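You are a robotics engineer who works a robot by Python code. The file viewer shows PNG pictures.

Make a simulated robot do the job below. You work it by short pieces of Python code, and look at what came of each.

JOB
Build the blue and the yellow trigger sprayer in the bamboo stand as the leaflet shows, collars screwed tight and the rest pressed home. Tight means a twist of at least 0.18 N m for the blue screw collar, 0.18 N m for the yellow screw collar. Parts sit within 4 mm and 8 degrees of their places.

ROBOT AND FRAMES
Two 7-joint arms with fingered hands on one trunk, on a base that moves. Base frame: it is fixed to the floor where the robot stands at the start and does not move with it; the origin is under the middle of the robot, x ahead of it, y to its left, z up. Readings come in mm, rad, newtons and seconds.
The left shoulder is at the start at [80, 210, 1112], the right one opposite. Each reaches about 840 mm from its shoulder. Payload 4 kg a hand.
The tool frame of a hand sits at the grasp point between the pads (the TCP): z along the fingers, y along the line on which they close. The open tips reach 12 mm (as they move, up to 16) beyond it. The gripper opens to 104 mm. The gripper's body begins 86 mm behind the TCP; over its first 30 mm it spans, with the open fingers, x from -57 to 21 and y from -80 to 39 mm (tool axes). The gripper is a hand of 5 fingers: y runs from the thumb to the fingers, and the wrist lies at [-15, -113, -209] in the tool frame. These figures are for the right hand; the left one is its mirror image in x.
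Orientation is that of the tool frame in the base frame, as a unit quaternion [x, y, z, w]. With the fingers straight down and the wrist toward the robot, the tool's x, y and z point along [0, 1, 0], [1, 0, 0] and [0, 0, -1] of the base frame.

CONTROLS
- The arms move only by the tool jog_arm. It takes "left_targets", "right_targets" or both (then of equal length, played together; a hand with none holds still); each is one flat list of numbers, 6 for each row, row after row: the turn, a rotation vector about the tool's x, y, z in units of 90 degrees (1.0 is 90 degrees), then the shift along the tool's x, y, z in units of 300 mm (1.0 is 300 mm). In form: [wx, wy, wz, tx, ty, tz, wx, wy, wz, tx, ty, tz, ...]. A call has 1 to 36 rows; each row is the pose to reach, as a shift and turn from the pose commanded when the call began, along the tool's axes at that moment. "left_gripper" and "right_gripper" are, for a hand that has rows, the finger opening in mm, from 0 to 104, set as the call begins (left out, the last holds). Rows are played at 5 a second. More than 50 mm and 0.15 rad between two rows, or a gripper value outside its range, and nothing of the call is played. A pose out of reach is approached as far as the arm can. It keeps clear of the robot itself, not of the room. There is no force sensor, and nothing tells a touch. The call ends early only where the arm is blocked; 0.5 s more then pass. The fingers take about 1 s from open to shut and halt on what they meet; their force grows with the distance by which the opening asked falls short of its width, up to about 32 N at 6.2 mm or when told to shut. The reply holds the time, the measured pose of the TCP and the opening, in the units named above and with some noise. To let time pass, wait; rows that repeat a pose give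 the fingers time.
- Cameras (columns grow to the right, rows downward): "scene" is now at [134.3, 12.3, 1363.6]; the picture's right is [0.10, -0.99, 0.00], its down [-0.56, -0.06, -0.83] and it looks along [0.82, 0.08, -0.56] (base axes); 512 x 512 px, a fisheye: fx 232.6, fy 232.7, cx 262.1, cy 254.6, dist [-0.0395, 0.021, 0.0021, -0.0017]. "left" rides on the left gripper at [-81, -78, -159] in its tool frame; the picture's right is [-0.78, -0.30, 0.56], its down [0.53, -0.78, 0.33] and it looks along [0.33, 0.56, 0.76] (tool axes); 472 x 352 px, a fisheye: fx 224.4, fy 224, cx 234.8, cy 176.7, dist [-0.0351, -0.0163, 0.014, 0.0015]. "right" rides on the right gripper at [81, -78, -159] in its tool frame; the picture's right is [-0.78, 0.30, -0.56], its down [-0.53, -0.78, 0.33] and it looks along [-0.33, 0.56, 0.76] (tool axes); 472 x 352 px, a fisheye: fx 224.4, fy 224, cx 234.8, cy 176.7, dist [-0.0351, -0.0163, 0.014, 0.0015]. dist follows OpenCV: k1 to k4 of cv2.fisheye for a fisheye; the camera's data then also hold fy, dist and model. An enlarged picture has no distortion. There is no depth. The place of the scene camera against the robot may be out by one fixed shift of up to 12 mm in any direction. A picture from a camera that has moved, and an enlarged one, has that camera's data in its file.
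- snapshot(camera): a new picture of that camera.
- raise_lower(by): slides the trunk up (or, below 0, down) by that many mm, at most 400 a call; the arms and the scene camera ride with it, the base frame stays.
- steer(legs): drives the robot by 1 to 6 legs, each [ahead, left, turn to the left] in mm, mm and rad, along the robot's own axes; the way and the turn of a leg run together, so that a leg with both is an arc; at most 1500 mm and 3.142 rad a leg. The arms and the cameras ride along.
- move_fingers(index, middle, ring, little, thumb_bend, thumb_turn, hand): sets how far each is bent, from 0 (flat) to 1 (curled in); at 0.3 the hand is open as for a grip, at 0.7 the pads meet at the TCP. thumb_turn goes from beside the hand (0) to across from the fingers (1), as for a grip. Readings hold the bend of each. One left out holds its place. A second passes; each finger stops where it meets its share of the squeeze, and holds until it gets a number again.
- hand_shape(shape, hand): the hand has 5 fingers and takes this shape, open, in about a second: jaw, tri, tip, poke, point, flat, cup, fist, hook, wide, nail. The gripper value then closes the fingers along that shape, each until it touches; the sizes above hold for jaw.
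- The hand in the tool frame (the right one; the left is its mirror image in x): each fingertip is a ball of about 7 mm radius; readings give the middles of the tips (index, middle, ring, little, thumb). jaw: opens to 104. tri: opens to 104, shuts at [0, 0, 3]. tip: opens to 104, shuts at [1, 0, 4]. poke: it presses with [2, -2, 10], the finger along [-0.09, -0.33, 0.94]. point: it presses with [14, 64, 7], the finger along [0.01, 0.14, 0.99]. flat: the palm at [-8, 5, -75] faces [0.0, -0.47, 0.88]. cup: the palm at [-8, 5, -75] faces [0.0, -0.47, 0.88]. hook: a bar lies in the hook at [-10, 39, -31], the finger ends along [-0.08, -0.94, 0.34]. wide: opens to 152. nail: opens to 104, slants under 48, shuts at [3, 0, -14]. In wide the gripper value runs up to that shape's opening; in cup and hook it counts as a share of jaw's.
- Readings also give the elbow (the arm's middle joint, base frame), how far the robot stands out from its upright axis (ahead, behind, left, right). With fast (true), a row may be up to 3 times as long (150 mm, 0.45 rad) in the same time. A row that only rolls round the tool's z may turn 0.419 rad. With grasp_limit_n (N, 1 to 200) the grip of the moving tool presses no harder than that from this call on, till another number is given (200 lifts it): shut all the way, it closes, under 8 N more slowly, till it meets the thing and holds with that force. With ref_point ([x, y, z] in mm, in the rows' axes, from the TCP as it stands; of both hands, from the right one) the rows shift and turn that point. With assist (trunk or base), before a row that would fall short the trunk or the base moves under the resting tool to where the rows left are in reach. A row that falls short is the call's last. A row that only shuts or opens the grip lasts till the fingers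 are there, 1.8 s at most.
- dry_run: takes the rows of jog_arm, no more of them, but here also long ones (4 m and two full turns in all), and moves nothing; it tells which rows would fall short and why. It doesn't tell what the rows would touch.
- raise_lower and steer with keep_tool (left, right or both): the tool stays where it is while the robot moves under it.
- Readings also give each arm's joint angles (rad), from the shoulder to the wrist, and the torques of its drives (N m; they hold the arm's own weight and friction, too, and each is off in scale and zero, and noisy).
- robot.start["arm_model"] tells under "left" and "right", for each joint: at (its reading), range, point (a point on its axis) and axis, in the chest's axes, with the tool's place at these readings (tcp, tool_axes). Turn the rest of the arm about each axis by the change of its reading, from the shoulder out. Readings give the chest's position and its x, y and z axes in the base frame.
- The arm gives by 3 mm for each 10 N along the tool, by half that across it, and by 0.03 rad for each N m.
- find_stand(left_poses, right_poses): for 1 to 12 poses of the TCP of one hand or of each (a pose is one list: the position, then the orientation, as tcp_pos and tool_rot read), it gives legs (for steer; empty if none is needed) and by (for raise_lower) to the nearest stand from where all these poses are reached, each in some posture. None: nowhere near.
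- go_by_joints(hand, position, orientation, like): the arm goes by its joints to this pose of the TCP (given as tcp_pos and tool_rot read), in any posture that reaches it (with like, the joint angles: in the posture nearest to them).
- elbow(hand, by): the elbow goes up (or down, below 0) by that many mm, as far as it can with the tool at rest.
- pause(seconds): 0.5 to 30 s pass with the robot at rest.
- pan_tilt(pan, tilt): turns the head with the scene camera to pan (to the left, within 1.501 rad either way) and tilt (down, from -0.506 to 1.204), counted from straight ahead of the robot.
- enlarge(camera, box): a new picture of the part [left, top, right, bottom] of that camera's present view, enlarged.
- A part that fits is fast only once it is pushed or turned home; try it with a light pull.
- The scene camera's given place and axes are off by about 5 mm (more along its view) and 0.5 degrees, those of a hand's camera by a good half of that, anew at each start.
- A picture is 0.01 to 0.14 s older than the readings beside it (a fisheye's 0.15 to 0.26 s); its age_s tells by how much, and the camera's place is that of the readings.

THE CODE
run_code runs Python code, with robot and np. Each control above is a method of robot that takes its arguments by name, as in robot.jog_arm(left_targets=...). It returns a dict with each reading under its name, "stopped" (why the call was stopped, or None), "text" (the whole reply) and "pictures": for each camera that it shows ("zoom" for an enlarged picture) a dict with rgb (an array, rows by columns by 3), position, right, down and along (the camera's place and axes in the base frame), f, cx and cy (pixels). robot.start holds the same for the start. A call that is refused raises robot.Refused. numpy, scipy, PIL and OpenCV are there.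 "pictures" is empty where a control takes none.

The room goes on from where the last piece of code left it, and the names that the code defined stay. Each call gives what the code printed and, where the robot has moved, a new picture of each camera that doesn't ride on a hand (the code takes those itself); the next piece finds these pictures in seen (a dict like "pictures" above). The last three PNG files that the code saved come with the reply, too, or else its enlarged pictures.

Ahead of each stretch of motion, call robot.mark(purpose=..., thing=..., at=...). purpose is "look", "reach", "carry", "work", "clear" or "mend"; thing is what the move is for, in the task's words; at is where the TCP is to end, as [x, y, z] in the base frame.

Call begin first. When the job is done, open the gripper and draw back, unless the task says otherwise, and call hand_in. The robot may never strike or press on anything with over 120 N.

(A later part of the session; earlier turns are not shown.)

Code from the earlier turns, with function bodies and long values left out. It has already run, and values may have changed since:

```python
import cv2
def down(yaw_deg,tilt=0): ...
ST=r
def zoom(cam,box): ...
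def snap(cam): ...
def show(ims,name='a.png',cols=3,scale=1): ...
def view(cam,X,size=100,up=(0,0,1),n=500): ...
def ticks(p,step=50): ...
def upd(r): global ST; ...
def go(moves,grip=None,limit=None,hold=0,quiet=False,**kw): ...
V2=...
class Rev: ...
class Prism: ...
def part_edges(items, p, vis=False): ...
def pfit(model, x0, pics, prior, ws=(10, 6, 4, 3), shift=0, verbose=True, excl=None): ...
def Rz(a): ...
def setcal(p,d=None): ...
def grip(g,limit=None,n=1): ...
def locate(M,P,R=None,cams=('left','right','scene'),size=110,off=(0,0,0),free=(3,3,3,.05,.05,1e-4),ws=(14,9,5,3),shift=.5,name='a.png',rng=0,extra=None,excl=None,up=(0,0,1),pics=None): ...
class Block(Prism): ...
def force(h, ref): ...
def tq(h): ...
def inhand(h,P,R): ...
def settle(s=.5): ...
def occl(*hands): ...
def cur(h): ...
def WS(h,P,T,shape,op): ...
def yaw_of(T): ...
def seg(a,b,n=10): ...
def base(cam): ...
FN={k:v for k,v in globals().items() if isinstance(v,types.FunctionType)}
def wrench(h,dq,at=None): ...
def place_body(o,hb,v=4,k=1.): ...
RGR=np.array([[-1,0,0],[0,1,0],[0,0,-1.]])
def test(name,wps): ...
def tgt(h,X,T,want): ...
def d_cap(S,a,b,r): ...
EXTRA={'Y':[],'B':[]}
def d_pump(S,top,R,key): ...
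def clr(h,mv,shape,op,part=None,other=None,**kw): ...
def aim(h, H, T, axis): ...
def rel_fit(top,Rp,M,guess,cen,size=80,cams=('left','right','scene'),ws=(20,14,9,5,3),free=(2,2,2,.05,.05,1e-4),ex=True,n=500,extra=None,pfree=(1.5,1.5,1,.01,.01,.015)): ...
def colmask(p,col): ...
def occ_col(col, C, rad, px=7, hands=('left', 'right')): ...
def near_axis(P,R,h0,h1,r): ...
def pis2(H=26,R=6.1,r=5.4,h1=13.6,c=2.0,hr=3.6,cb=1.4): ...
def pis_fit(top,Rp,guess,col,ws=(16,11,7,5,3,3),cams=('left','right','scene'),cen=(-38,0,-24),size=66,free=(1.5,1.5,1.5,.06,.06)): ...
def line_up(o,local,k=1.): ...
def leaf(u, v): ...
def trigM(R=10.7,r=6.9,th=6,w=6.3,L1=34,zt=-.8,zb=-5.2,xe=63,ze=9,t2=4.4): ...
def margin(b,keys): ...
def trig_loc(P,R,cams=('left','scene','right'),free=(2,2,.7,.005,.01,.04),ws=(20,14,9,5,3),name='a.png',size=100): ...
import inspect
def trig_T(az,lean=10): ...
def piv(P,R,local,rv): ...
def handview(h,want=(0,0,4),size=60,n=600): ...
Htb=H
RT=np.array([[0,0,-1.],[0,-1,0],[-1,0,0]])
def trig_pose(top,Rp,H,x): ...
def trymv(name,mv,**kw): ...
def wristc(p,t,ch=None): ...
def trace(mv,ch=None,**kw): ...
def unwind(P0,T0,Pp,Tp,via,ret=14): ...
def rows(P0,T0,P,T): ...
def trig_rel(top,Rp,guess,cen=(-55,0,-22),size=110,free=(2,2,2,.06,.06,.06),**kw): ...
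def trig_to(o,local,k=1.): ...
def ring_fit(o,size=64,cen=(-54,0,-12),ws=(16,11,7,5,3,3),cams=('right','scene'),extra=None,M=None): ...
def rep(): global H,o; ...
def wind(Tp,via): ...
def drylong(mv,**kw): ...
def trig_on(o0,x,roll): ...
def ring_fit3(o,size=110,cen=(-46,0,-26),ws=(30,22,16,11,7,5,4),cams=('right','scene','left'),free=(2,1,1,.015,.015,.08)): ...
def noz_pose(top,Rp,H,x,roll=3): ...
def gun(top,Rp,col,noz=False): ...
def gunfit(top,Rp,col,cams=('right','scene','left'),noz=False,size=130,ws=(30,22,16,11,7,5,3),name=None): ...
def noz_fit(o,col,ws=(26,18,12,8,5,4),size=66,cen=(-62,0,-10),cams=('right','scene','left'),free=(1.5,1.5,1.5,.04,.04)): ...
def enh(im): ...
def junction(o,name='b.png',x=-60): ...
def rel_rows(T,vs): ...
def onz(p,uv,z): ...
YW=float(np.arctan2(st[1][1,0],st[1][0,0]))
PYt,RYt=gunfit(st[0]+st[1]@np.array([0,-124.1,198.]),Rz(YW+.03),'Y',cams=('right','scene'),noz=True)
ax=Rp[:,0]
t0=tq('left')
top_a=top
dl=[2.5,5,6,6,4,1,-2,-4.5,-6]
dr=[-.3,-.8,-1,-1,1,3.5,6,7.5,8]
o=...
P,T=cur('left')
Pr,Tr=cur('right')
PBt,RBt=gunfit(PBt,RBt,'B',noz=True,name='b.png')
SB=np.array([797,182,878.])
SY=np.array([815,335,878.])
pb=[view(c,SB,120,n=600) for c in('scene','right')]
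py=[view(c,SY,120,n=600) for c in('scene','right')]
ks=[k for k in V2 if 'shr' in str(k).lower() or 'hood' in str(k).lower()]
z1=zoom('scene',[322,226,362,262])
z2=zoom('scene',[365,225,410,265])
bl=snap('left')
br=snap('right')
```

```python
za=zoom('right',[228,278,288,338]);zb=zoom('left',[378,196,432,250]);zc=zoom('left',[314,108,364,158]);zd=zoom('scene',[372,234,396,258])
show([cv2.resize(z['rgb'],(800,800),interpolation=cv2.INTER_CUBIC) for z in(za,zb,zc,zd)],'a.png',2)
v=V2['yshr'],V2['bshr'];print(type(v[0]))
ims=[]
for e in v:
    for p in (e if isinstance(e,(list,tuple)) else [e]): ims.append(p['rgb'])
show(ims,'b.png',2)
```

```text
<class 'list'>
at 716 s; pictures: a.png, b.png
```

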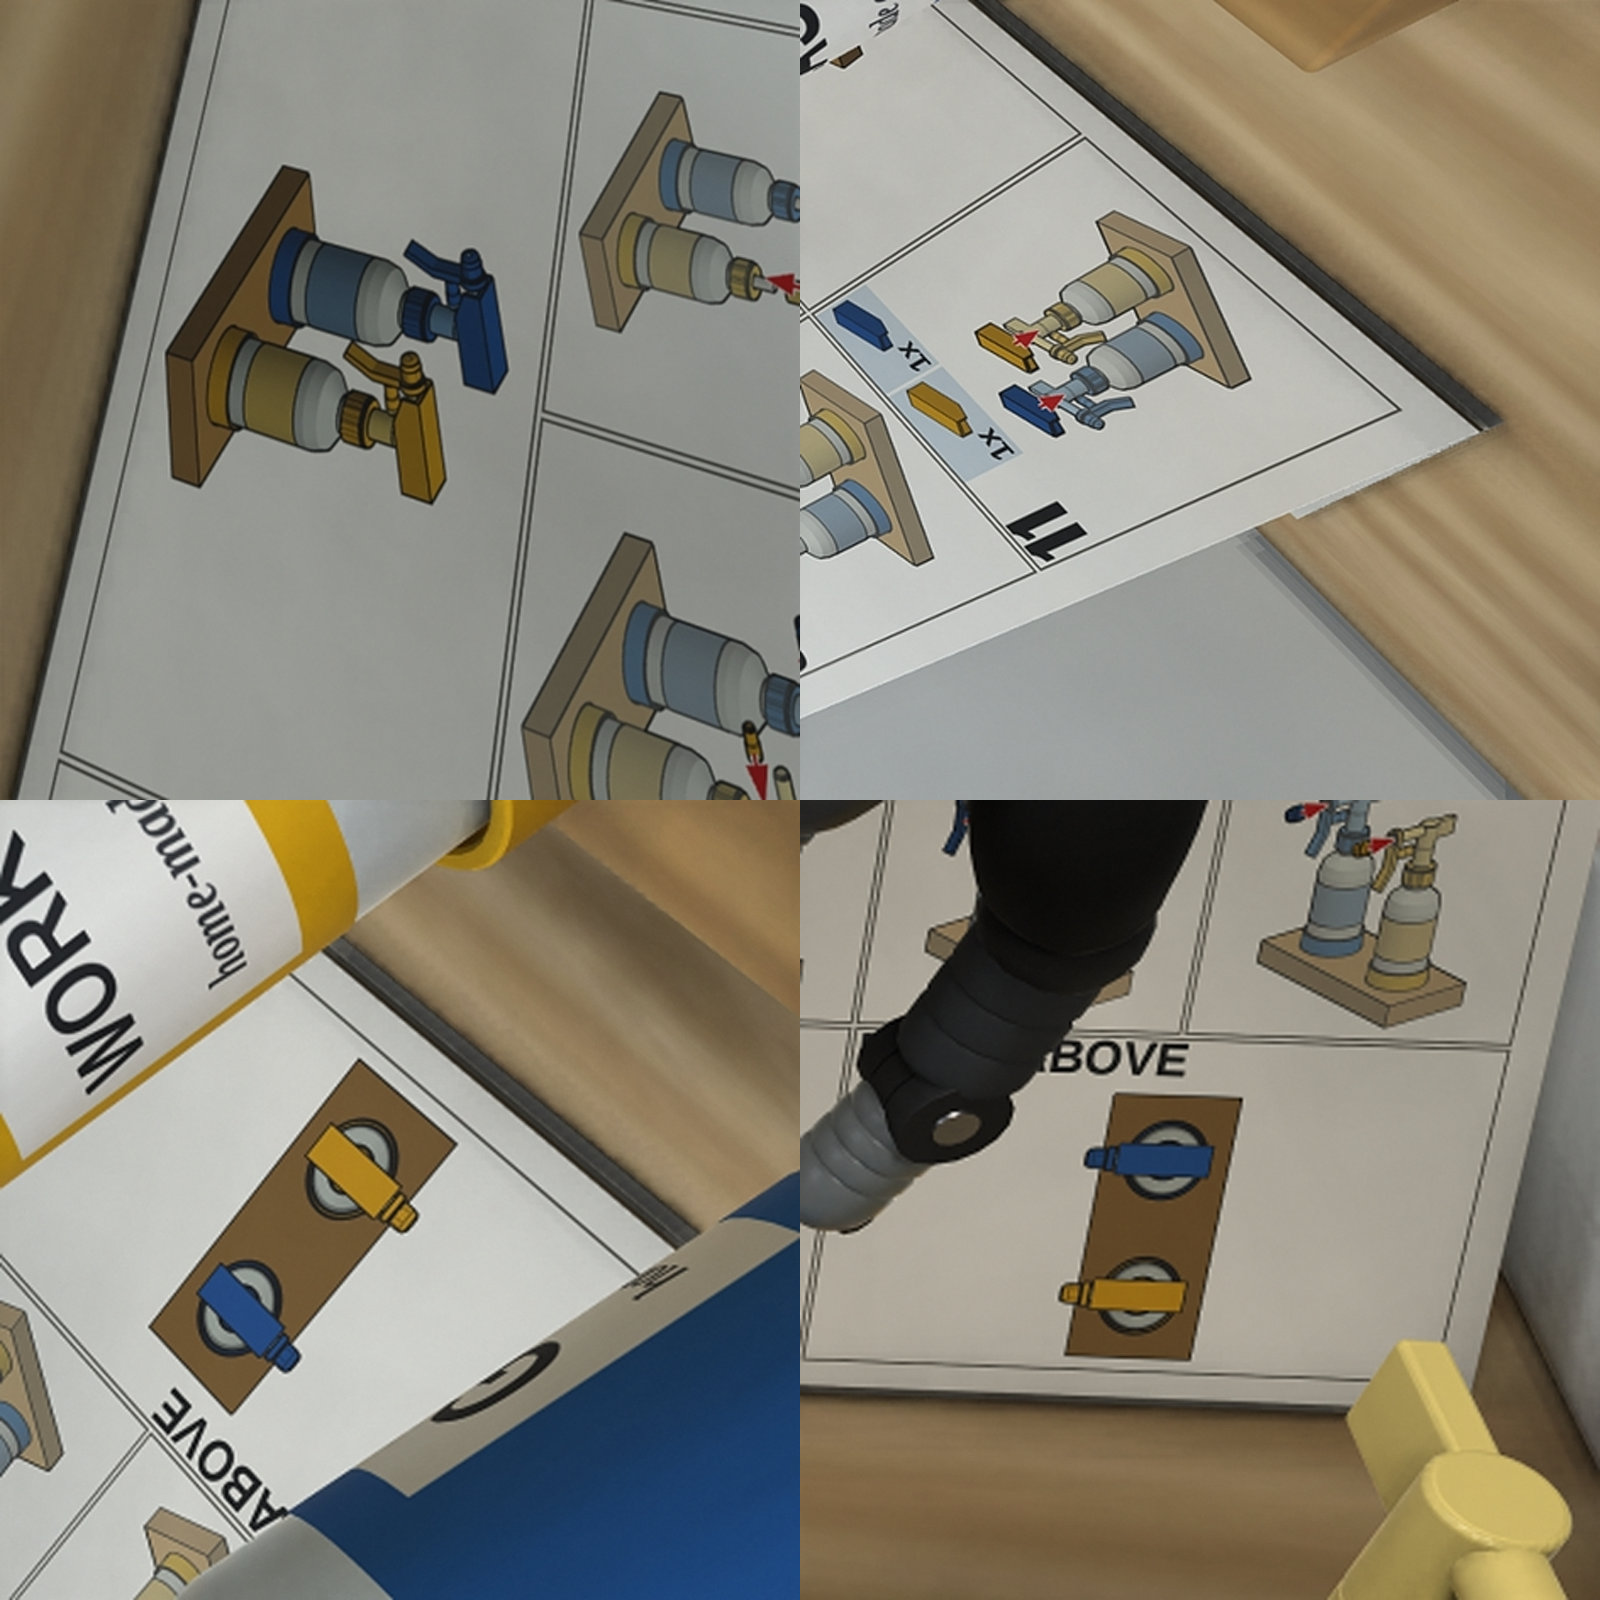

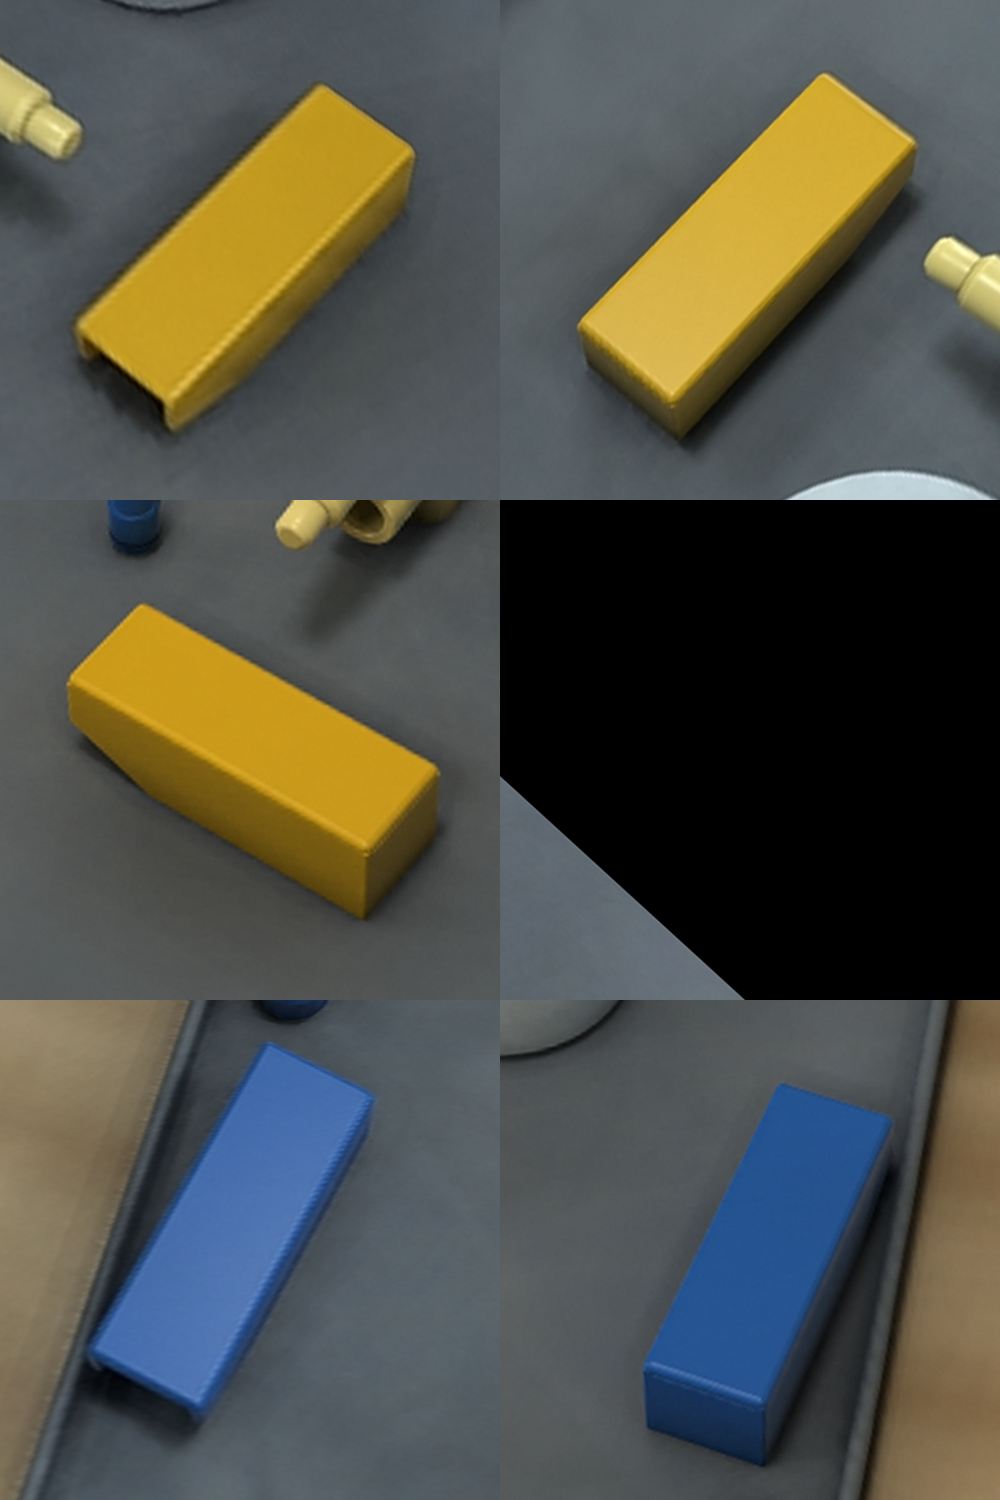

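```python
im=cv2.resize(zc['rgb'],(800,800),interpolation=cv2.INTER_CUBIC)
src=np.float32([[359,259],[456,344],[232,614],[149,527]])
# leaflet top view: yellow end first; nozzles point to -x
dst=np.float32([[54.7,-181.7],[-54.7,-181.7],[-54.7,57.6],[54.7,57.6]]);s=5.
M=cv2.getPerspectiveTransform(src,np.float32((dst*[1,-1]+[100,70])*s))
w=cv2.warpPerspective(im,M,(1000,1350),flags=cv2.INTER_CUBIC)
for x in range(-80,61,10):
    cv2.line(w,(int((x+100)*s),0),(int((x+100)*s),1349),(255,0,0) if x==0 else(0,200,0),1);cv2.putText(w,str(x),(int((x+100)*s)-12,20),0,.45,(255,0,0),1)
show([w[:1100]],'a.png',1)
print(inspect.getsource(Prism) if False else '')
import types
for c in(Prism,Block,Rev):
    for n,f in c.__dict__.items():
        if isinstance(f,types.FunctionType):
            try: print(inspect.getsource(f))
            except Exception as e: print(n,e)
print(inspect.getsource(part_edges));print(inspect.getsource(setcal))
```

```text
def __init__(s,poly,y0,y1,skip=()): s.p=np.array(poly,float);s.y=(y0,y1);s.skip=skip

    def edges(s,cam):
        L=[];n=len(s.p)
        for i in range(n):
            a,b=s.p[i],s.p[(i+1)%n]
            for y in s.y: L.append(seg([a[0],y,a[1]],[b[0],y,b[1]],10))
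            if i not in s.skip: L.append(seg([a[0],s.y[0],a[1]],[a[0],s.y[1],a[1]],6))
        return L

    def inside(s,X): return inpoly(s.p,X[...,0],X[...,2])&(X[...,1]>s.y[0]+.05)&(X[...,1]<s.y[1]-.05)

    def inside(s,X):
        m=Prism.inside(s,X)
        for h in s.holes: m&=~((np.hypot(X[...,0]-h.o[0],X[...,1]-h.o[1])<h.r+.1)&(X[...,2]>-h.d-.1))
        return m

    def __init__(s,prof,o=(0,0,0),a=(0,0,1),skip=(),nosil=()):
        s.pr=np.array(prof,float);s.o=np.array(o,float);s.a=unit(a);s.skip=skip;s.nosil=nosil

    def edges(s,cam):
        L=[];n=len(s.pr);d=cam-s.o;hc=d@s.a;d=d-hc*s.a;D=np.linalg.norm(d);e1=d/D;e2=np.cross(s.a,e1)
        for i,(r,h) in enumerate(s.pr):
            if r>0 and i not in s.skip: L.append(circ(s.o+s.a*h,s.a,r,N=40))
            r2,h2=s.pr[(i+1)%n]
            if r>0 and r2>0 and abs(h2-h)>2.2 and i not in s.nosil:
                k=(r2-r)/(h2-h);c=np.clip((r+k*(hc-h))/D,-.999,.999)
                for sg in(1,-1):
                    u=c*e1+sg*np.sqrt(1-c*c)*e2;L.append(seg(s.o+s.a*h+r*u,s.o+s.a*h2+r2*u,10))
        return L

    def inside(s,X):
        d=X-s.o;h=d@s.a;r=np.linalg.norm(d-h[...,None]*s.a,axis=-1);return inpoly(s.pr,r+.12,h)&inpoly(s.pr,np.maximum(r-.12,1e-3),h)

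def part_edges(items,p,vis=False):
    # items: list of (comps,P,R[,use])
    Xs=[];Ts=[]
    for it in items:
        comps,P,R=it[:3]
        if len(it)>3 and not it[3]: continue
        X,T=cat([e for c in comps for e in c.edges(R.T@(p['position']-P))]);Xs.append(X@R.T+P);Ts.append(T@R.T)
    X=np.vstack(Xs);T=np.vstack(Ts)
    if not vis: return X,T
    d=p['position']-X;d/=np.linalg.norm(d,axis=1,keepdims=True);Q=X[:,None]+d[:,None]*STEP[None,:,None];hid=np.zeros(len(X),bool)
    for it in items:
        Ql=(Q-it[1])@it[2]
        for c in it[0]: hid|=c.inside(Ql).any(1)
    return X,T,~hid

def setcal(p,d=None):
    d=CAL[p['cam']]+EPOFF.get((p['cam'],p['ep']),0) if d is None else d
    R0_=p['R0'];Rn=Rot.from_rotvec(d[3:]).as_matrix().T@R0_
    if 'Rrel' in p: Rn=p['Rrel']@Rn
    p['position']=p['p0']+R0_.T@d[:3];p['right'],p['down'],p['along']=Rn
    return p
at 716 s; pictures: a.png
```

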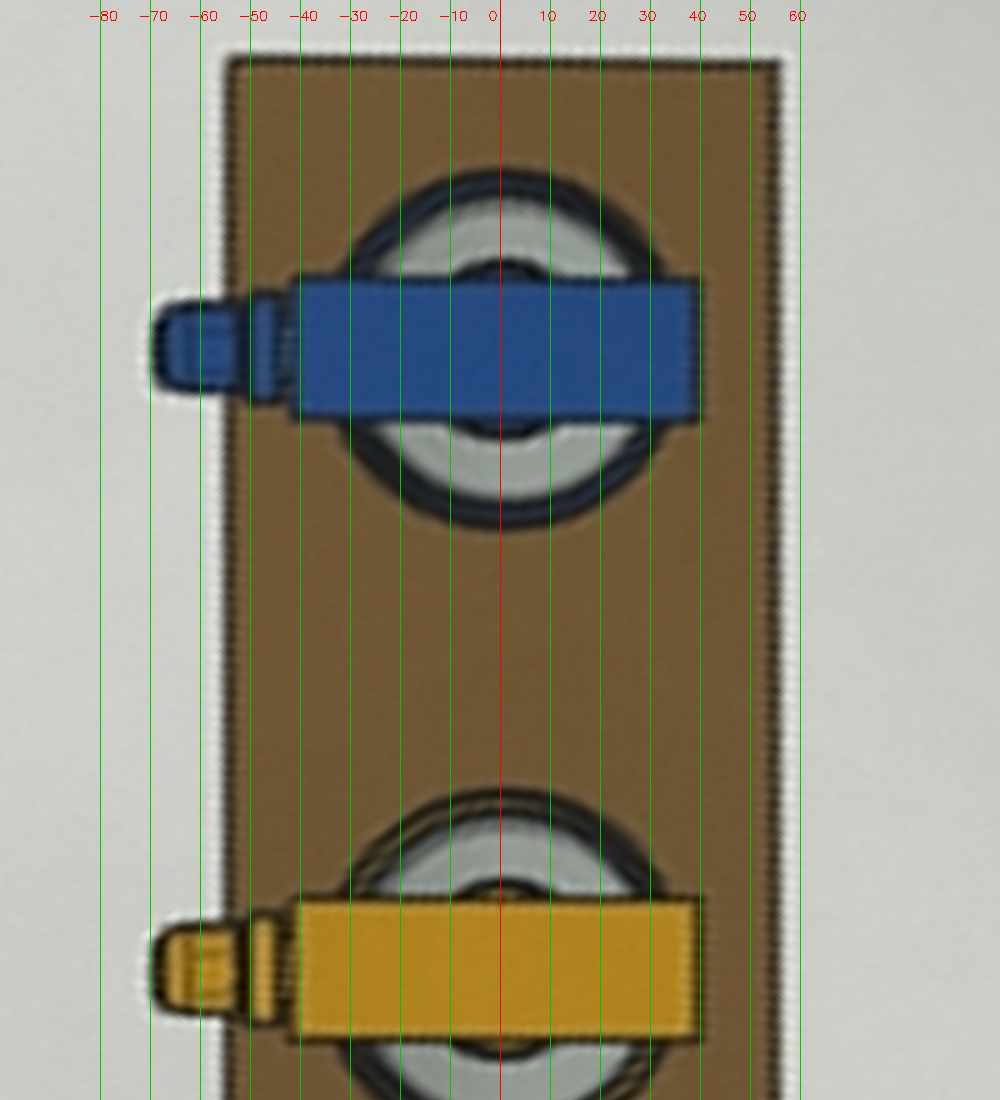

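```python
def shM(L=81,W=27.6,Hs=23,a=52,Hf=13,t=2.8,tt=3):
    r=38.8;f=r-L;w=W/2
    side=[(f,-tt),(f,-Hf),(r-a,-Hs),(r,-Hs),(r,-tt)]
    class U:
        pass
    u=U()
    outer=Prism([(f,0),(f,-Hf),(r-a,-Hs),(r,-Hs),(r,0)],-w,w,skip=(1,2))
    def edges(cam):
        E=outer.edges(cam)
        for s in(1,-1):
            E+=[seg([f,s*(w-t),-tt],[f,s*(w-t),-Hf],5),seg([f,s*(w-t),-Hf],[r-a,s*(w-t),-Hs],8),seg([r-a,s*(w-t),-Hs],[r-t,s*(w-t),-Hs],8)]
        E.append(seg([f,-(w-t),-tt],[f,w-t,-tt],6));return E
    u.edges=edges
    u.inside=lambda X: outer.inside(X)&~((np.abs(X[...,1])<w-t+.05)&(X[...,2]<-tt+.05)&(X[...,0]<r-t))
    return [u]
for k in('yshr','bshr'): print(k,[(p['cam'],p['position'].round(),p['ep']) for p in V2[k]])
# first guesses from top corners in the fresh right views
for nm,p,uv in(('blue',pb[1],[(113,192),(97,293),(513,215),(512,325)]),('yellow',py[1],[(224,381),(368,379),(224,123),(354,122)])):
    print(nm,[onz(p,q,888.5).round(1) for q in uv])
```

```text
yshr [('left', array([ 736.,  460., 1163.]), 5), ('right', array([ 897.,  208., 1246.]), 5), ('scene', array([ 455.,  150., 1405.]), 5)]
bshr [('left', array([ 736.,  460., 1163.]), 5), ('right', array([ 897.,  208., 1246.]), 5), ('scene', array([ 455.,  150., 1405.]), 5)]
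blue [array([763.8, 208.1, 888.5]), array([756.9, 182.9, 888.5]), array([841.4, 186.9, 888.5]), array([834.5, 159.8, 888.5])]
yellow [array([794.9, 301.5, 888.5]), array([821.8, 297.5, 888.5]), array([806.9, 381.8, 888.5]), array([833.7, 377.7, 888.5])]
at 716 s; pictures: none, as the robot has not moved
```

```python
def shpose(x,Hs): return np.array([x[0],x[1],x[3]]),Rz(x[2])
gy=np.array([808.35,299.5])-38.8*np.array([np.cos(np.radians(-98.5)),np.sin(np.radians(-98.5))]);gb=np.array([760.3,195.5])-38.8*np.array([np.cos(np.radians(164.3)),np.sin(np.radians(164.3))])
pY=V2['yshr']+[py[1]];pB=V2['bshr'][1:]+[pb[1]]
def m1(x): return [(shM(*x[4:]),np.array([x[0],x[1],x[3]]),Rz(x[2]))]
xy=pfit(m1,np.r_[gy,np.radians(-98.5),888.5,81,27.6,23,55,13,2.8,3],pY,(2,2,.03,1.5,2,1,2,5,3,.6,.6),(20,14,9,6,4,3),1.);iy=pfit.ims;print(pfit.sd)
xb=pfit(m1,np.r_[gb,np.radians(164.3),888.5,xy[4:]],pB,(2,2,.03,1.5,1,.5,1,3,2,.3,.3),(20,14,9,6,4,3),1.);print(pfit.sd)
show([cv2.resize(i,(500,500)) for i in iy+pfit.ims],'a.png',4)
```

```text
fit [813.79 336.08  -1.72 889.78  80.5   27.56  26.17  57.73  14.76   2.62   2.87] inl [79, 81, 80, 51] of [99, 88, 88, 62] ('shift', array([ 0.15, -0.19, -0.23,  0.19,  0.45,  0.22, -0.06, -0.71]))
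[0.51 0.52 0.   0.74 0.18 0.11 0.24 1.2  0.57 0.25 0.5 ]
fit [797.47 183.45   2.88 889.2   80.49  27.75  25.63  57.22  15.41   2.61   2.85] inl [63, 68, 66] of [99, 88, 72] ('shift', array([ 0.01, -0.1 ,  0.52, -0.21, -0.22, -0.33]))
[0.58 0.6  0.   0.92 0.19 0.12 0.25 1.64 0.7  0.2  0.3 ]
at 716 s; pictures: a.png
```

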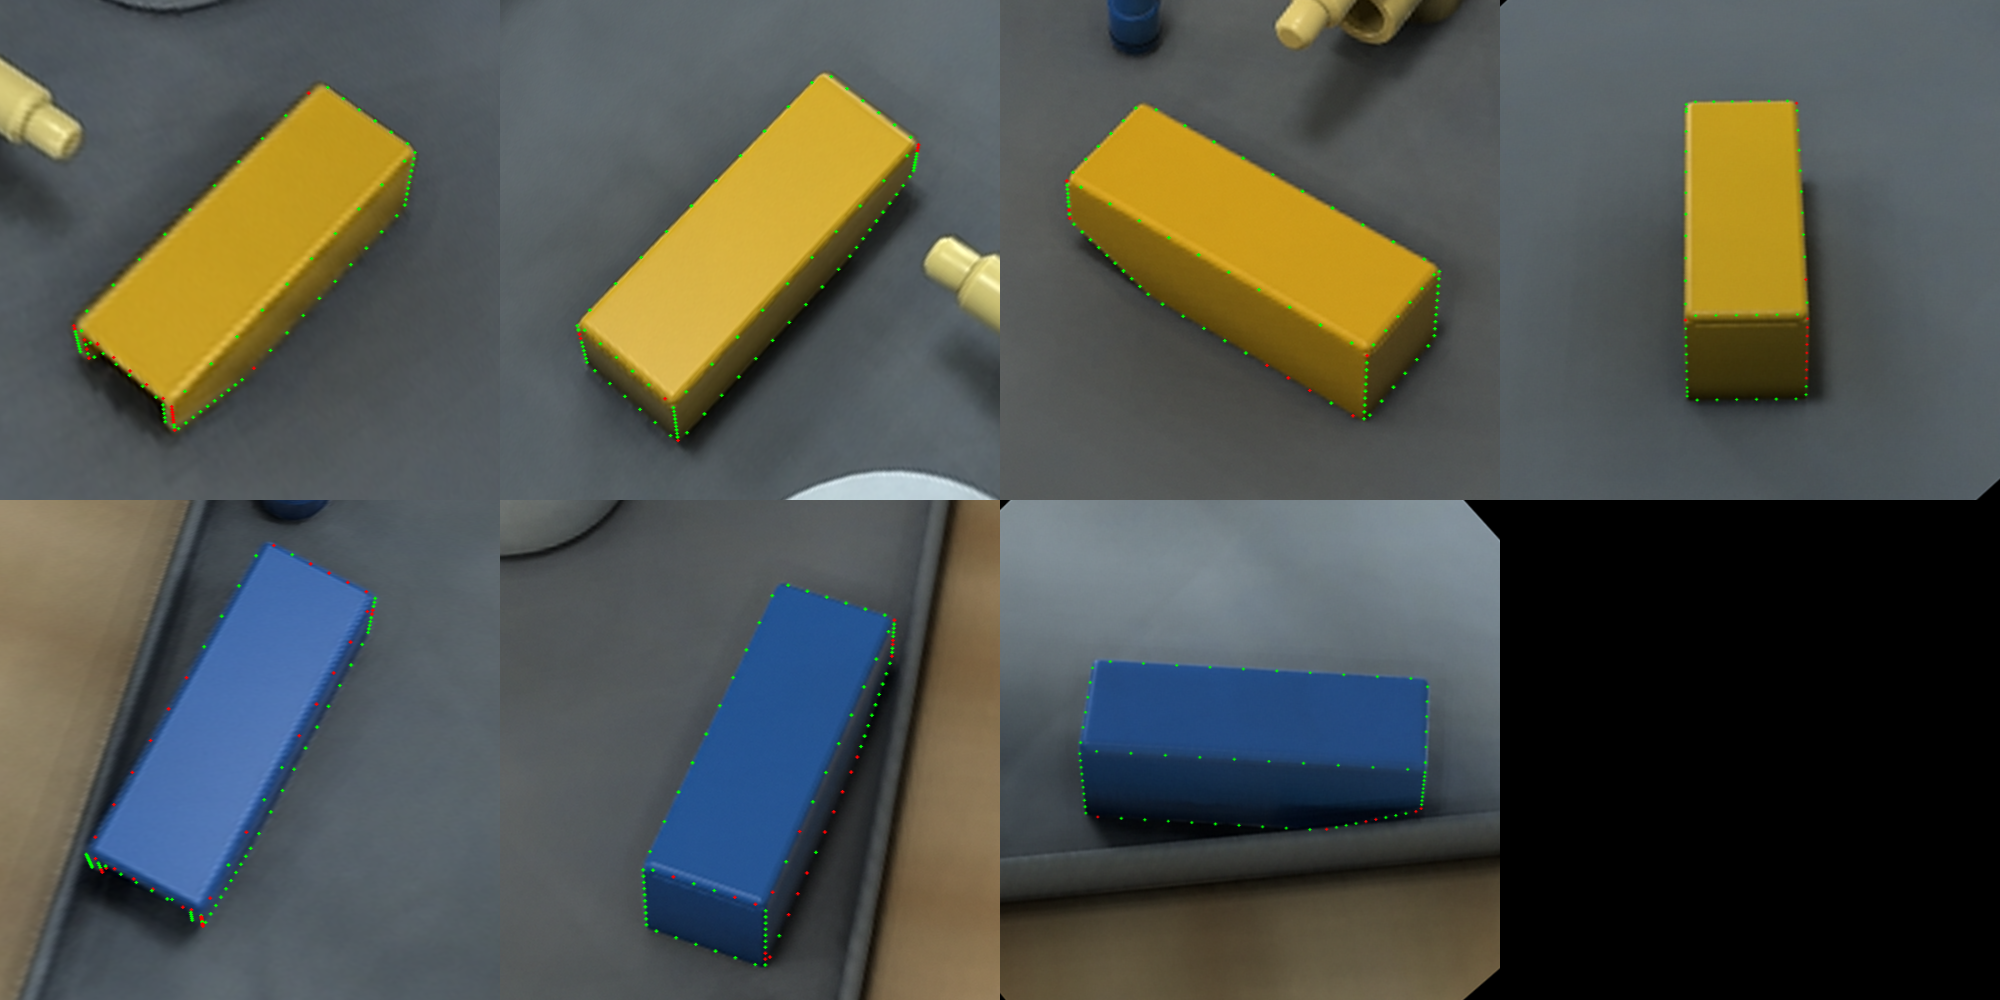

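```python
SHP=(80.7,27.7,26.,57.5,15.,2.6,2.9)
def shM2():
    M=shM(*SHP);e0=M[0].edges
    def e(cam):
        E=e0(cam);r=38.8;f=r-SHP[0];w=SHP[1]/2
        for s in(1,-1): E+=[seg([f+2,s*w,0],[r-2,s*w,0],22),seg([r-SHP[3]+1,s*w,-SHP[2]],[r-1,s*w,-SHP[2]],16)]
        return E+[seg([f,-w+1,0],[f,w-1,0],8),seg([r,-w+1,0],[r,w-1,0],8)]
    M[0].edges=e;return M
SM=shM2()
shb=(np.array([xb[0],xb[1],890.5]),Rz(xb[2]));shy=(np.array([xy[0],xy[1],890.5]),Rz(xy[2]))
SG=np.array([0,0,-7.8])
Tb=down(np.degrees(xb[2])-90);Pb=shb[0]+shb[1]@SG-Tb@np.array([0,-.5,3.6]);print(Pb)
Tp15=trig_pose(PBt,Rz(YW),Htb,-80)[1]
wl=wind(Tp15,[((722,45,1058),-88,.78),((775,135,1015),-35,.25),((795,180,960),30,0.)])+[(Pb+[0,0,40],Tb,24),(Pb+[0,0,14],Tb,12)]
Pr,Tr=cur('right');Tpark=Rz(YW)@RGR;Ppark=np.array([868,-300,1128.])
mv={'left':wl,'right':[(Pr+[8,-20,14],Tr),(Ppark,Tpark)]}
drylong(mv,blend=22,w=.148);clr('left',mv,'tri',42,other=('tri',30),blend=22,w=.148);clr('right',mv,'tri',30,blend=22,w=.148)
Tpl=down(np.degrees(YW)-90)
test('carry',[(w[0],w[1]) for w in wl]+[(Pb,Tb),(Pb+[0,0,90],Tb),((800,130,1080),down(-10)),((800,0,1135),down(-80)),(PBt+[0,0,35],Tpl),(PBt+[0,0,-15],Tpl),(PYt+[0,0,50],Tpl),(PYt+[0,0,-15],Tpl)])
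```

```text
[797.6  183.93 886.3 ]
28 rows: right hand would fall short: row 28 (row 28: joint 4, 6 at its end (1 is at the shoulder); short by 5.0 mm and 0.0 rad; another posture of the arm reaches the last pose; with assist the robot looks for a place from which the rows are in reach)
Traceback (most recent call last):
  File "code335", line 17, in <module>
    drylong(mv,blend=22,w=.148);clr('left',mv,'tri',42,other=('tri',30),blend=22,w=.148);clr('right',mv,'tri',30,blend=22,w=.148)
                                ~~~^^^^^^^^^^^^^^^^^^^^^^^^^^^^^^^^^^^^^^^^^^^^^^^^^^^^^
  File "code192", line 11, in clr
    S=WS(h,p,t,shape,op)
  File "code128", line 2, in WS
    def WS(h,P,T,shape,op): return world_spheres(h,P,T,shape,gy(op))
                                                             ~~^^^^
TypeError: 'numpy.ndarray' object is not callable
at 716 s; pictures: scene
```

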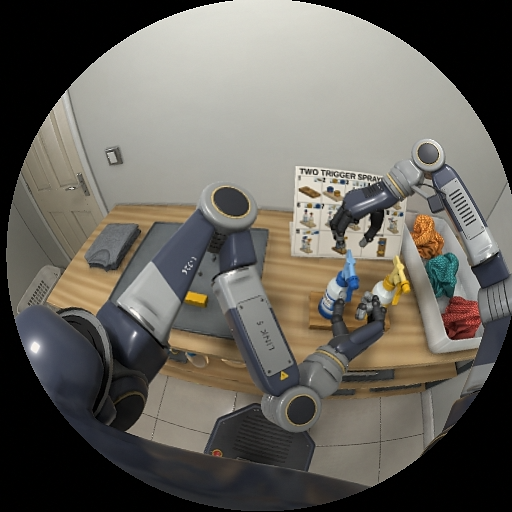

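```python
gy=FN['gy'] if 'gy' in FN else (lambda op: op/2+7.)
print([round(gy(a),1) for a in(0,20,40)],[k for k in FN if not callable(globals().get(k)) and k!='rows0'])
Ppark=np.array([850,-295,1110.])
mv={'left':wl,'right':[(Pr+[4,-30,12],Tr),(Ppark+[0,60,20],Tpark),(Ppark,Tpark)]}
drylong(mv,blend=22,w=.148);clr('left',mv,'tri',42,other=('tri',30),blend=22,w=.148);clr('right',mv,'tri',30,blend=22,w=.148)
Tpl=down(np.degrees(YW)-90)
test('carry',[(w[0],w[1]) for w in wl]+[(Pb,Tb),(Pb+[0,0,90],Tb),((800,130,1080),down(-10)),((800,0,1135),down(-80)),(PBt+[0,0,35],Tpl),(PBt+[0,0,-15],Tpl),(PYt+[0,0,50],Tpl),(PYt+[0,0,-15],Tpl)])
A=WS('left',PYt+[0,0,10],Tpl,'tri',44);B_=WS('right',Ppark,Tpark,'tri',30);print('hand gap',(np.linalg.norm(A[:,None,:3]-B_[None,:,:3],axis=2)-A[:,None,3]-B_[None,:,3]).min())
```

```text
[7.5, 17.5, 27.5] []
28 rows: every row is in reach
Y [94, 113, 134, 153, 168, 179, 189, 200, 209, 220, 232, 243, 254, 254, 240, 228, 219, 212, 210, 209, 211, 211, 214, 214, 204, 197, 195, 194]
B [12, 6, 17, 35, 49, 60, 67, 76, 88, 101, 113, 122, 131, 140, 134, 118, 105, 96, 91, 89, 90, 90, 91, 97, 85, 76, 72, 71]
hand [97, 93, 97, 109, 123, 135, 146, 158, 173, 187, 203, 221, 238, 256, 261, 252, 244, 240, 238, 240, 244, 251, 260, 272, 277, 279, 287, 292]
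low [981, 994, 1008, 1023, 1036, 1033, 1026, 1019, 1013, 1008, 1002, 997, 991, 985, 979, 973, 968, 962, 956, 950, 944, 938, 932, 926, 918, 906, 895, 889]
Y [90, 84, 78, 72, 65, 59, 53, 48, 43, 40, 39, 38, 39, 42, 40, 39, 38, 40, 42, 45, 49, 53, 58, 63, 69, 75, 81, 84]
B [28, 28, 30, 32, 35, 39, 43, 48, 54, 61, 68, 76, 84, 92, 100, 108, 116, 124, 132, 140, 148, 156, 163, 171, 178, 186, 194, 198]
low [1109, 1112, 1115, 1118, 1119, 1119, 1119, 1119, 1119, 1119, 1119, 1119, 1119, 1119, 1119, 1119, 1119, 1119, 1118, 1118, 1116, 1114, 1112, 1109, 1106, 1103, 1100, 1099]
carry left hand would fall short: row 12, 13 (row 12: the arm would meet the other arm; short by 43.0 mm and 0.0 rad; the last pose is in reach with the trunk moved by 250.0 mm; with assist the robot looks for a place from which the rows are in reach)
hand gap 23.477431671845757
at 716 s; pictures: scene
```

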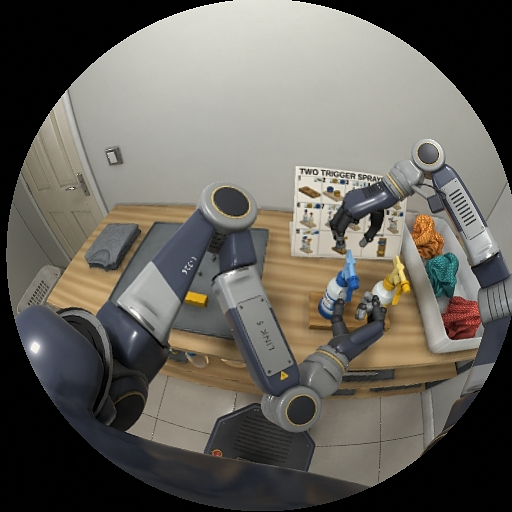

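```python
wl=wind(Tp15,[((702,-8,1068),-97,1.),((728,55,1052),-85,.72),((775,135,1015),-35,.25),((795,180,960),30,0.)])+[(Pb+[0,0,40],Tb,24),(Pb+[0,0,14],Tb,12)]
mv['left']=wl;r=drylong(mv,blend=22,w=.148);clr('left',mv,'tri',42,blend=22,w=.148)
if 'every row' in r['text']:
    robot.mark(purpose='reach',thing='blue shroud',at=Pb.round().tolist())
    go(mv,grip={'left':40},limit=200,blend=22,w=.148);settle()
    def sh_loc(P,R,cams=('left','scene','right'),free=(2,2,.7,.005,.005,.03),ws=(20,14,9,5,3),name='a.png'):
        return locate(SM,P,R,size=125,off=(0,0,-8),free=free,ws=ws,excl=occl('left','right'),cams=cams,name=name,shift=.8)
    shb=sh_loc(*shb);H=inhand('left',*shb);print('grip point',H[0]+H[1]@SG,ST['left_fingertips'])
```

```text
28 rows: every row is in reach
Y [93, 111, 130, 149, 167, 181, 191, 201, 210, 220, 232, 243, 253, 255, 241, 228, 219, 213, 210, 209, 211, 211, 214, 214, 204, 197, 195, 194]
B [16, 14, 19, 33, 49, 62, 69, 78, 89, 102, 112, 122, 131, 140, 134, 119, 106, 96, 91, 89, 89, 90, 91, 96, 85, 76, 72, 71]
low [980, 992, 1006, 1021, 1036, 1031, 1024, 1018, 1012, 1007, 1002, 997, 991, 985, 979, 974, 968, 962, 956, 951, 945, 938, 932, 926, 918, 906, 895, 889]
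left t 722.2 rows 28 at [796.9  182.02 899.55] err [-0.71 -1.9  -0.75] rot [ 3.7  -0.2   6.32] open 40.3
right t 722.2 rows 28 at [ 849.56 -295.08 1111.26] err [-0.44 -0.08  1.26] rot [-2.37  4.27  4.1 ] open 31.3
loc [798.93 182.75 889.73] sd [0.47 0.53 0.5 ] zaxis [ -0.04  -0.43 100.  ] xaxis [-96.45  26.39   0.07] inl [90, 91, 59] sh [-1.65 -0.71 -0.42  0.51  2.72  0.59]
 in hand [-1.86  1.    9.83] z [   0.05   -0.09 -100.  ] x [100.     0.76   0.05]
grip point [-1.87  1.   17.63] [[-8.7, 27.1, 3.4], [9.1, 26.8, 4.4], [24.3, -7.6, -54.9], [36.5, -9.1, -62.5], [0.8, -27.9, 3.2]]
at 723 s; pictures: scene, a.png
```

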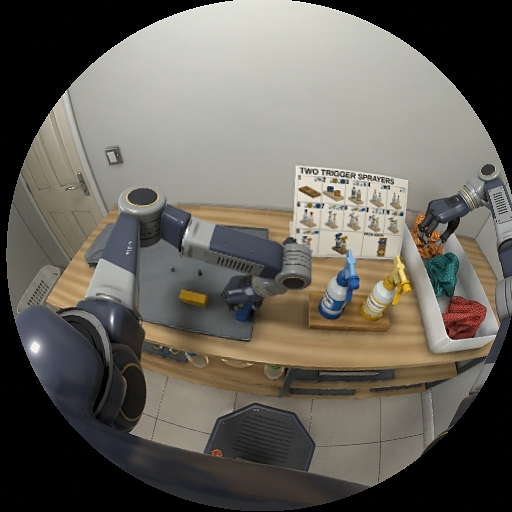

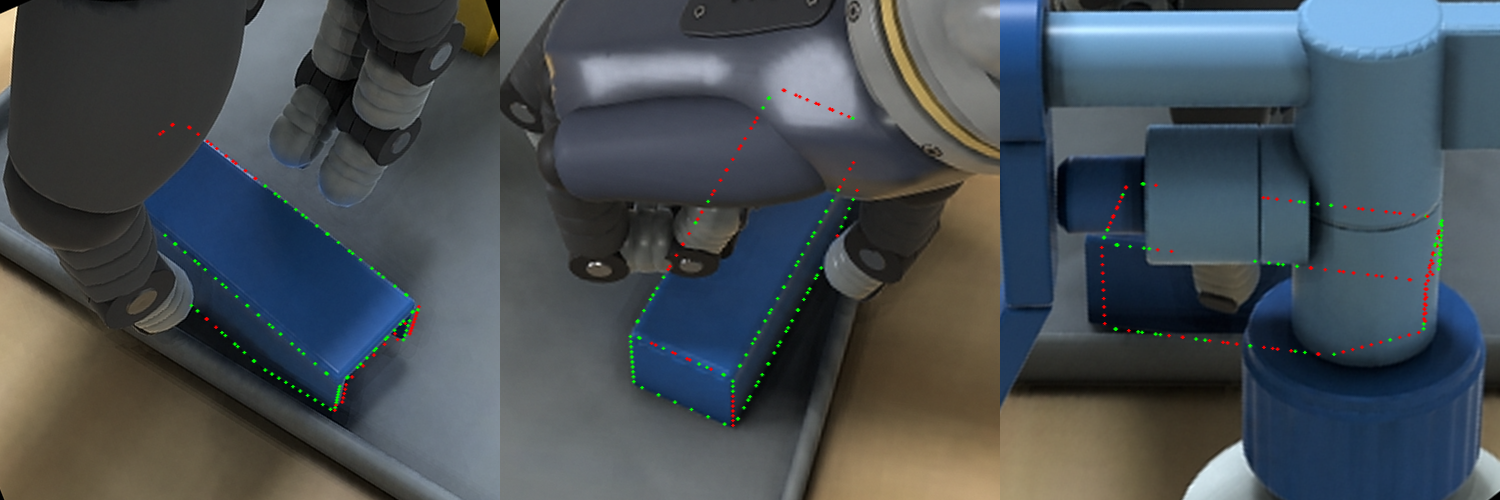

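```python
import inspect
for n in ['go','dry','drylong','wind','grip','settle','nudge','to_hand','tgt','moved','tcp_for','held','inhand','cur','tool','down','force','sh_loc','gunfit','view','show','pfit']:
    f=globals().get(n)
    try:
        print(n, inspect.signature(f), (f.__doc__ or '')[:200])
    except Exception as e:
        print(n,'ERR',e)
print(shb, SG, Tb)
print(cur('left'),cur('right'))
```

```text
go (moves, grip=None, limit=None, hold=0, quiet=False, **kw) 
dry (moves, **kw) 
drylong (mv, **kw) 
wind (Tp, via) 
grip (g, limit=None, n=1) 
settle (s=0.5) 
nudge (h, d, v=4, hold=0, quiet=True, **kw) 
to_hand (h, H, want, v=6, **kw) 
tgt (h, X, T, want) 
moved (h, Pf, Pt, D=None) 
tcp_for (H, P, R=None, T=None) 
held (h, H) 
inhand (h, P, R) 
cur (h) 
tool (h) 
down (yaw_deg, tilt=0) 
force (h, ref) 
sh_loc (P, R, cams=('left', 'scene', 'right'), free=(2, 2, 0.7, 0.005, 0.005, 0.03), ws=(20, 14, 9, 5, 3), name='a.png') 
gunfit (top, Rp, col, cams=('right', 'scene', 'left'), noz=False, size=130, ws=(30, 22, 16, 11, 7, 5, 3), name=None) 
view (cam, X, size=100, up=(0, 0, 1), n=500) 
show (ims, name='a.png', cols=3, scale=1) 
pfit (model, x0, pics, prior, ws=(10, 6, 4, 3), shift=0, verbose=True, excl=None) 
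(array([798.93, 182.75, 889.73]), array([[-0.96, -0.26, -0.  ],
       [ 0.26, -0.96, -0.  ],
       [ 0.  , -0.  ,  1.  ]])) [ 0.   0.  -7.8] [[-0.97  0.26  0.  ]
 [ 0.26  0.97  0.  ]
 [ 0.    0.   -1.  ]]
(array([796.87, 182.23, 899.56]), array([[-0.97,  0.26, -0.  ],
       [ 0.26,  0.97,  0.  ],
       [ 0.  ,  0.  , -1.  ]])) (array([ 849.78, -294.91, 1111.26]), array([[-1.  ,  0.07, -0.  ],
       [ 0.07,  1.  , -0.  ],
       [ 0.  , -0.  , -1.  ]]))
at 723 s; pictures: none, as the robot has not moved
```

```python
P,R=sh_loc(shb[0],shb[1],cams=('left','scene'))[:2]
print(P,np.degrees(np.arctan2(R[1,0],R[0,0])))
p,T=cur('left')
print(T.T@(P+R@SG-p))
print(SM if not isinstance(SM,(list,tuple,dict)) else type(SM))
```

```text
loc [797.64 182.98 889.62] sd [0.58 0.56 0.56] zaxis [ -0.02  -0.79 100.  ] xaxis [-96.48  26.3    0.19] inl [90, 98] sh [-0.61 -0.04  0.03 -0.55]
[797.64 182.98 889.62] 164.75183459778935
[-0.55  0.92 17.74]
<class 'list'>
at 723 s; pictures: a.png
```

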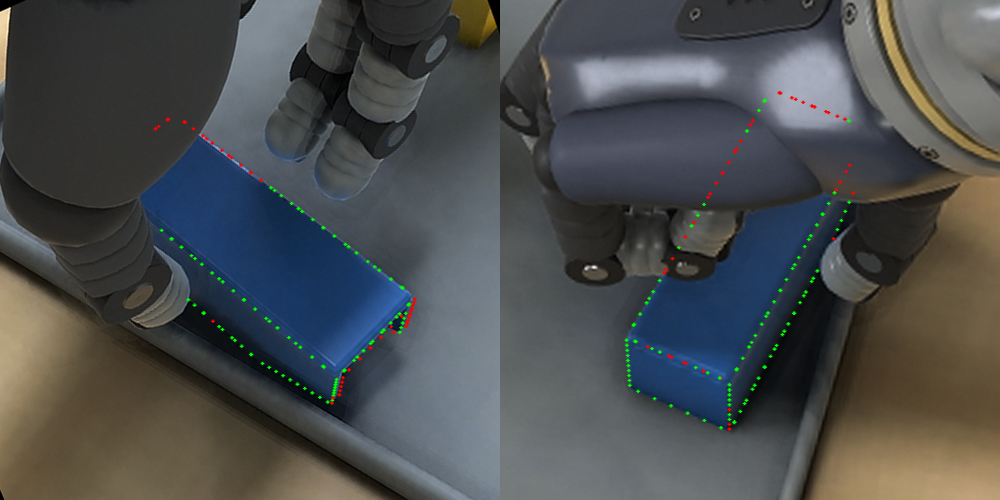

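```python
shb=(P,R)
G=P+R@SG
Pg=G-Tb@np.array([0,-0.5,3.6])
print(Pg)
robot.mark(purpose='reach',thing='blue shroud',at=[float(v) for v in Pg])
t0=tq('left')
r=go({'left':[(Pg,Tb,8)]})
settle()
print(cur('left')[0], force('left',t0))
P2,R2=sh_loc(P,R,cams=('left','scene'))[:2]
p,T=cur('left')
print(T.T@(P2+R2@SG-p))
```

```text
[797.77 183.52 885.42]
left t 723.6 rows 2 at [798.22 183.67 885.93] err [0.46 0.15 0.51] rot [-3.05  0.46 -4.38] open 40.8
[798.13 183.77 885.91] [-1.67  0.27  2.53]
loc [797.73 183.35 889.56] sd [0.58 0.56 0.54] zaxis [ 0.04 -1.07 99.99] xaxis [-96.4   26.59   0.33] inl [88, 95] sh [-0.16 -0.21  0.3  -0.36]
[ 0.3  -0.42  4.15]
at 724 s; pictures: scene, a.png
```

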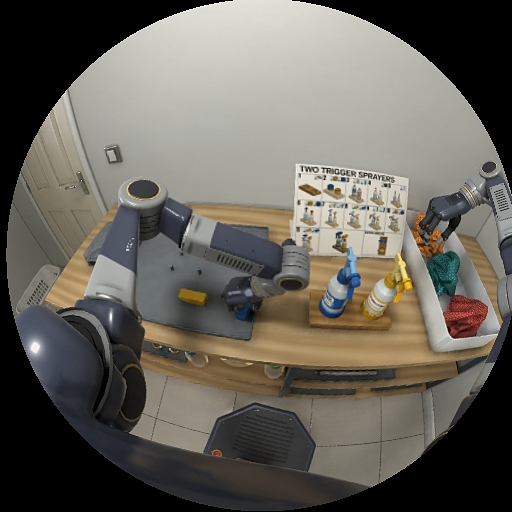

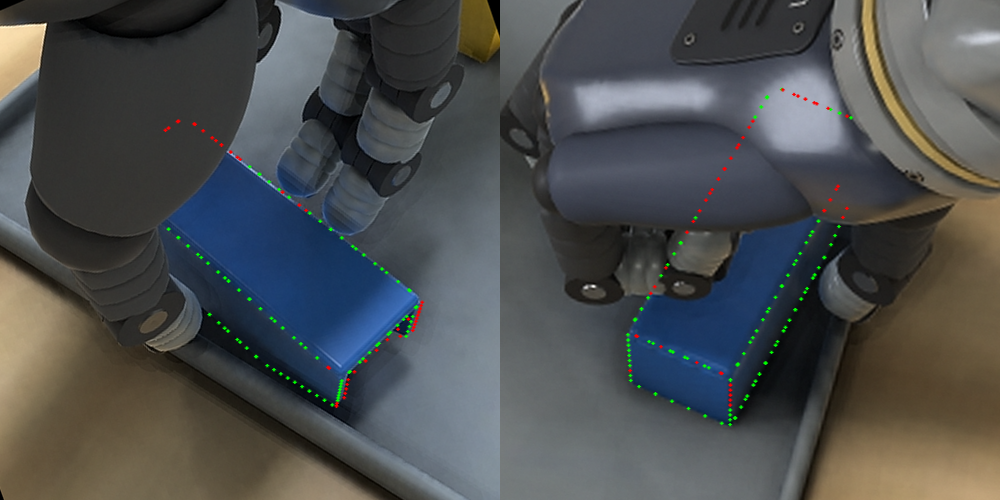

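```python
r=grip({'left':0},limit=10,n=2)
settle()
P2,R2=sh_loc(P2,R2,cams=('left','scene'))[:2]
p,T=cur('left')
print(T.T@(P2+R2@SG-p)); print(T.T@R2)
print(r['text'][:1500])
```

```text
left t 725.8 open 21.5 tips [[-9.0, 13.2, 4.2], [9.0, 10.8, 3.0], [24.9, -6.7, -58.6], [36.1, -7.8, -64.8], [-1.3, -27.0, 3.1]] at [798.6, 182.2, 886.1]
loc [796.9  178.99 889.55] sd [0.58 0.58 0.59] zaxis [ 0.05 -1.15 99.99] xaxis [-98.08  19.48   0.27] inl [51, 44] sh [-1.61  0.75 -0.29 -1.28]
[-1.07 -2.5   3.79]
[[ 1.   -0.07 -0.  ]
 [-0.07 -1.   -0.02]
 [-0.    0.02 -1.  ]]
Traceback (most recent call last):
  File "code341", line 6, in <module>
    print(r['text'][:1500])
          ~^^^^^^^^
TypeError: 'NoneType' object is not subscriptable
at 726 s; pictures: scene, a.png
```

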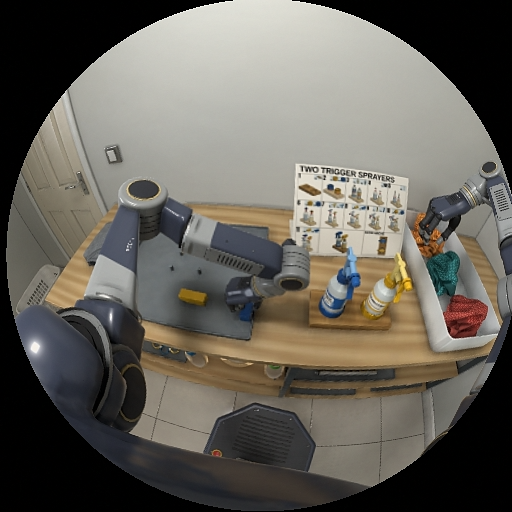

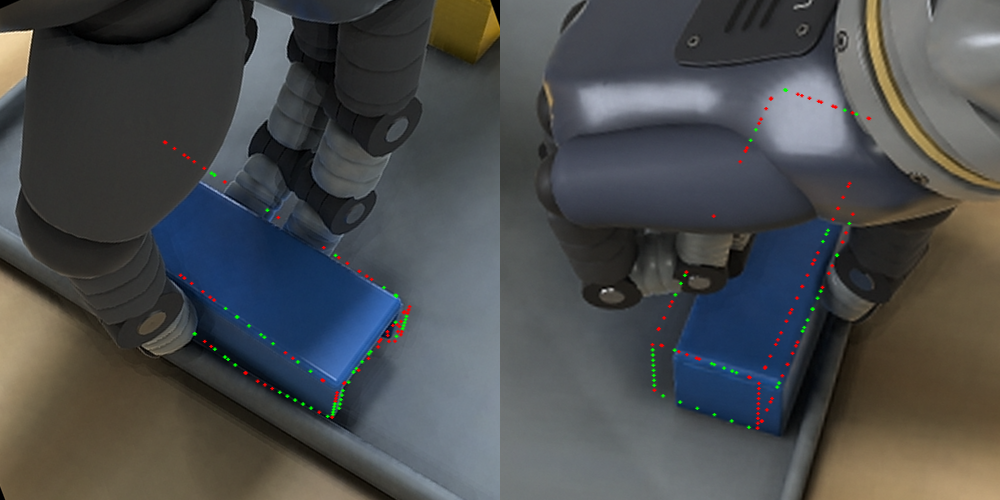

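```python
from scipy.spatial.transform import Rotation as Rot_
p,T=cur('left')
Rg=Rot_.from_euler('z',np.radians(172)).as_matrix()
Pg0=p+T@np.array([0,-7.5,3.8])-Rg@SG
P3,R3=sh_loc(Pg0,Rg,cams=('left','scene'),free=(3,3,1,0.02,0.02,0.08))[:2]
print(T.T@(P3+R3@SG-p)); print(T.T@R3); print(force('left',t0))
```

```text
loc [796.1  175.35 890.17] sd [0.6  0.58 0.69] zaxis [ 3.07 -0.45 99.95] xaxis [-99.11  12.92   3.11] inl [74, 73] sh [-1.24 -0.06 -0.23 -1.59]
[-1.03 -6.34  3.19]
[[ 0.99 -0.14 -0.03]
 [-0.14 -0.99 -0.  ]
 [-0.03  0.01 -1.  ]]
[-1.88 -1.19  0.37]
at 726 s; pictures: a.png
```

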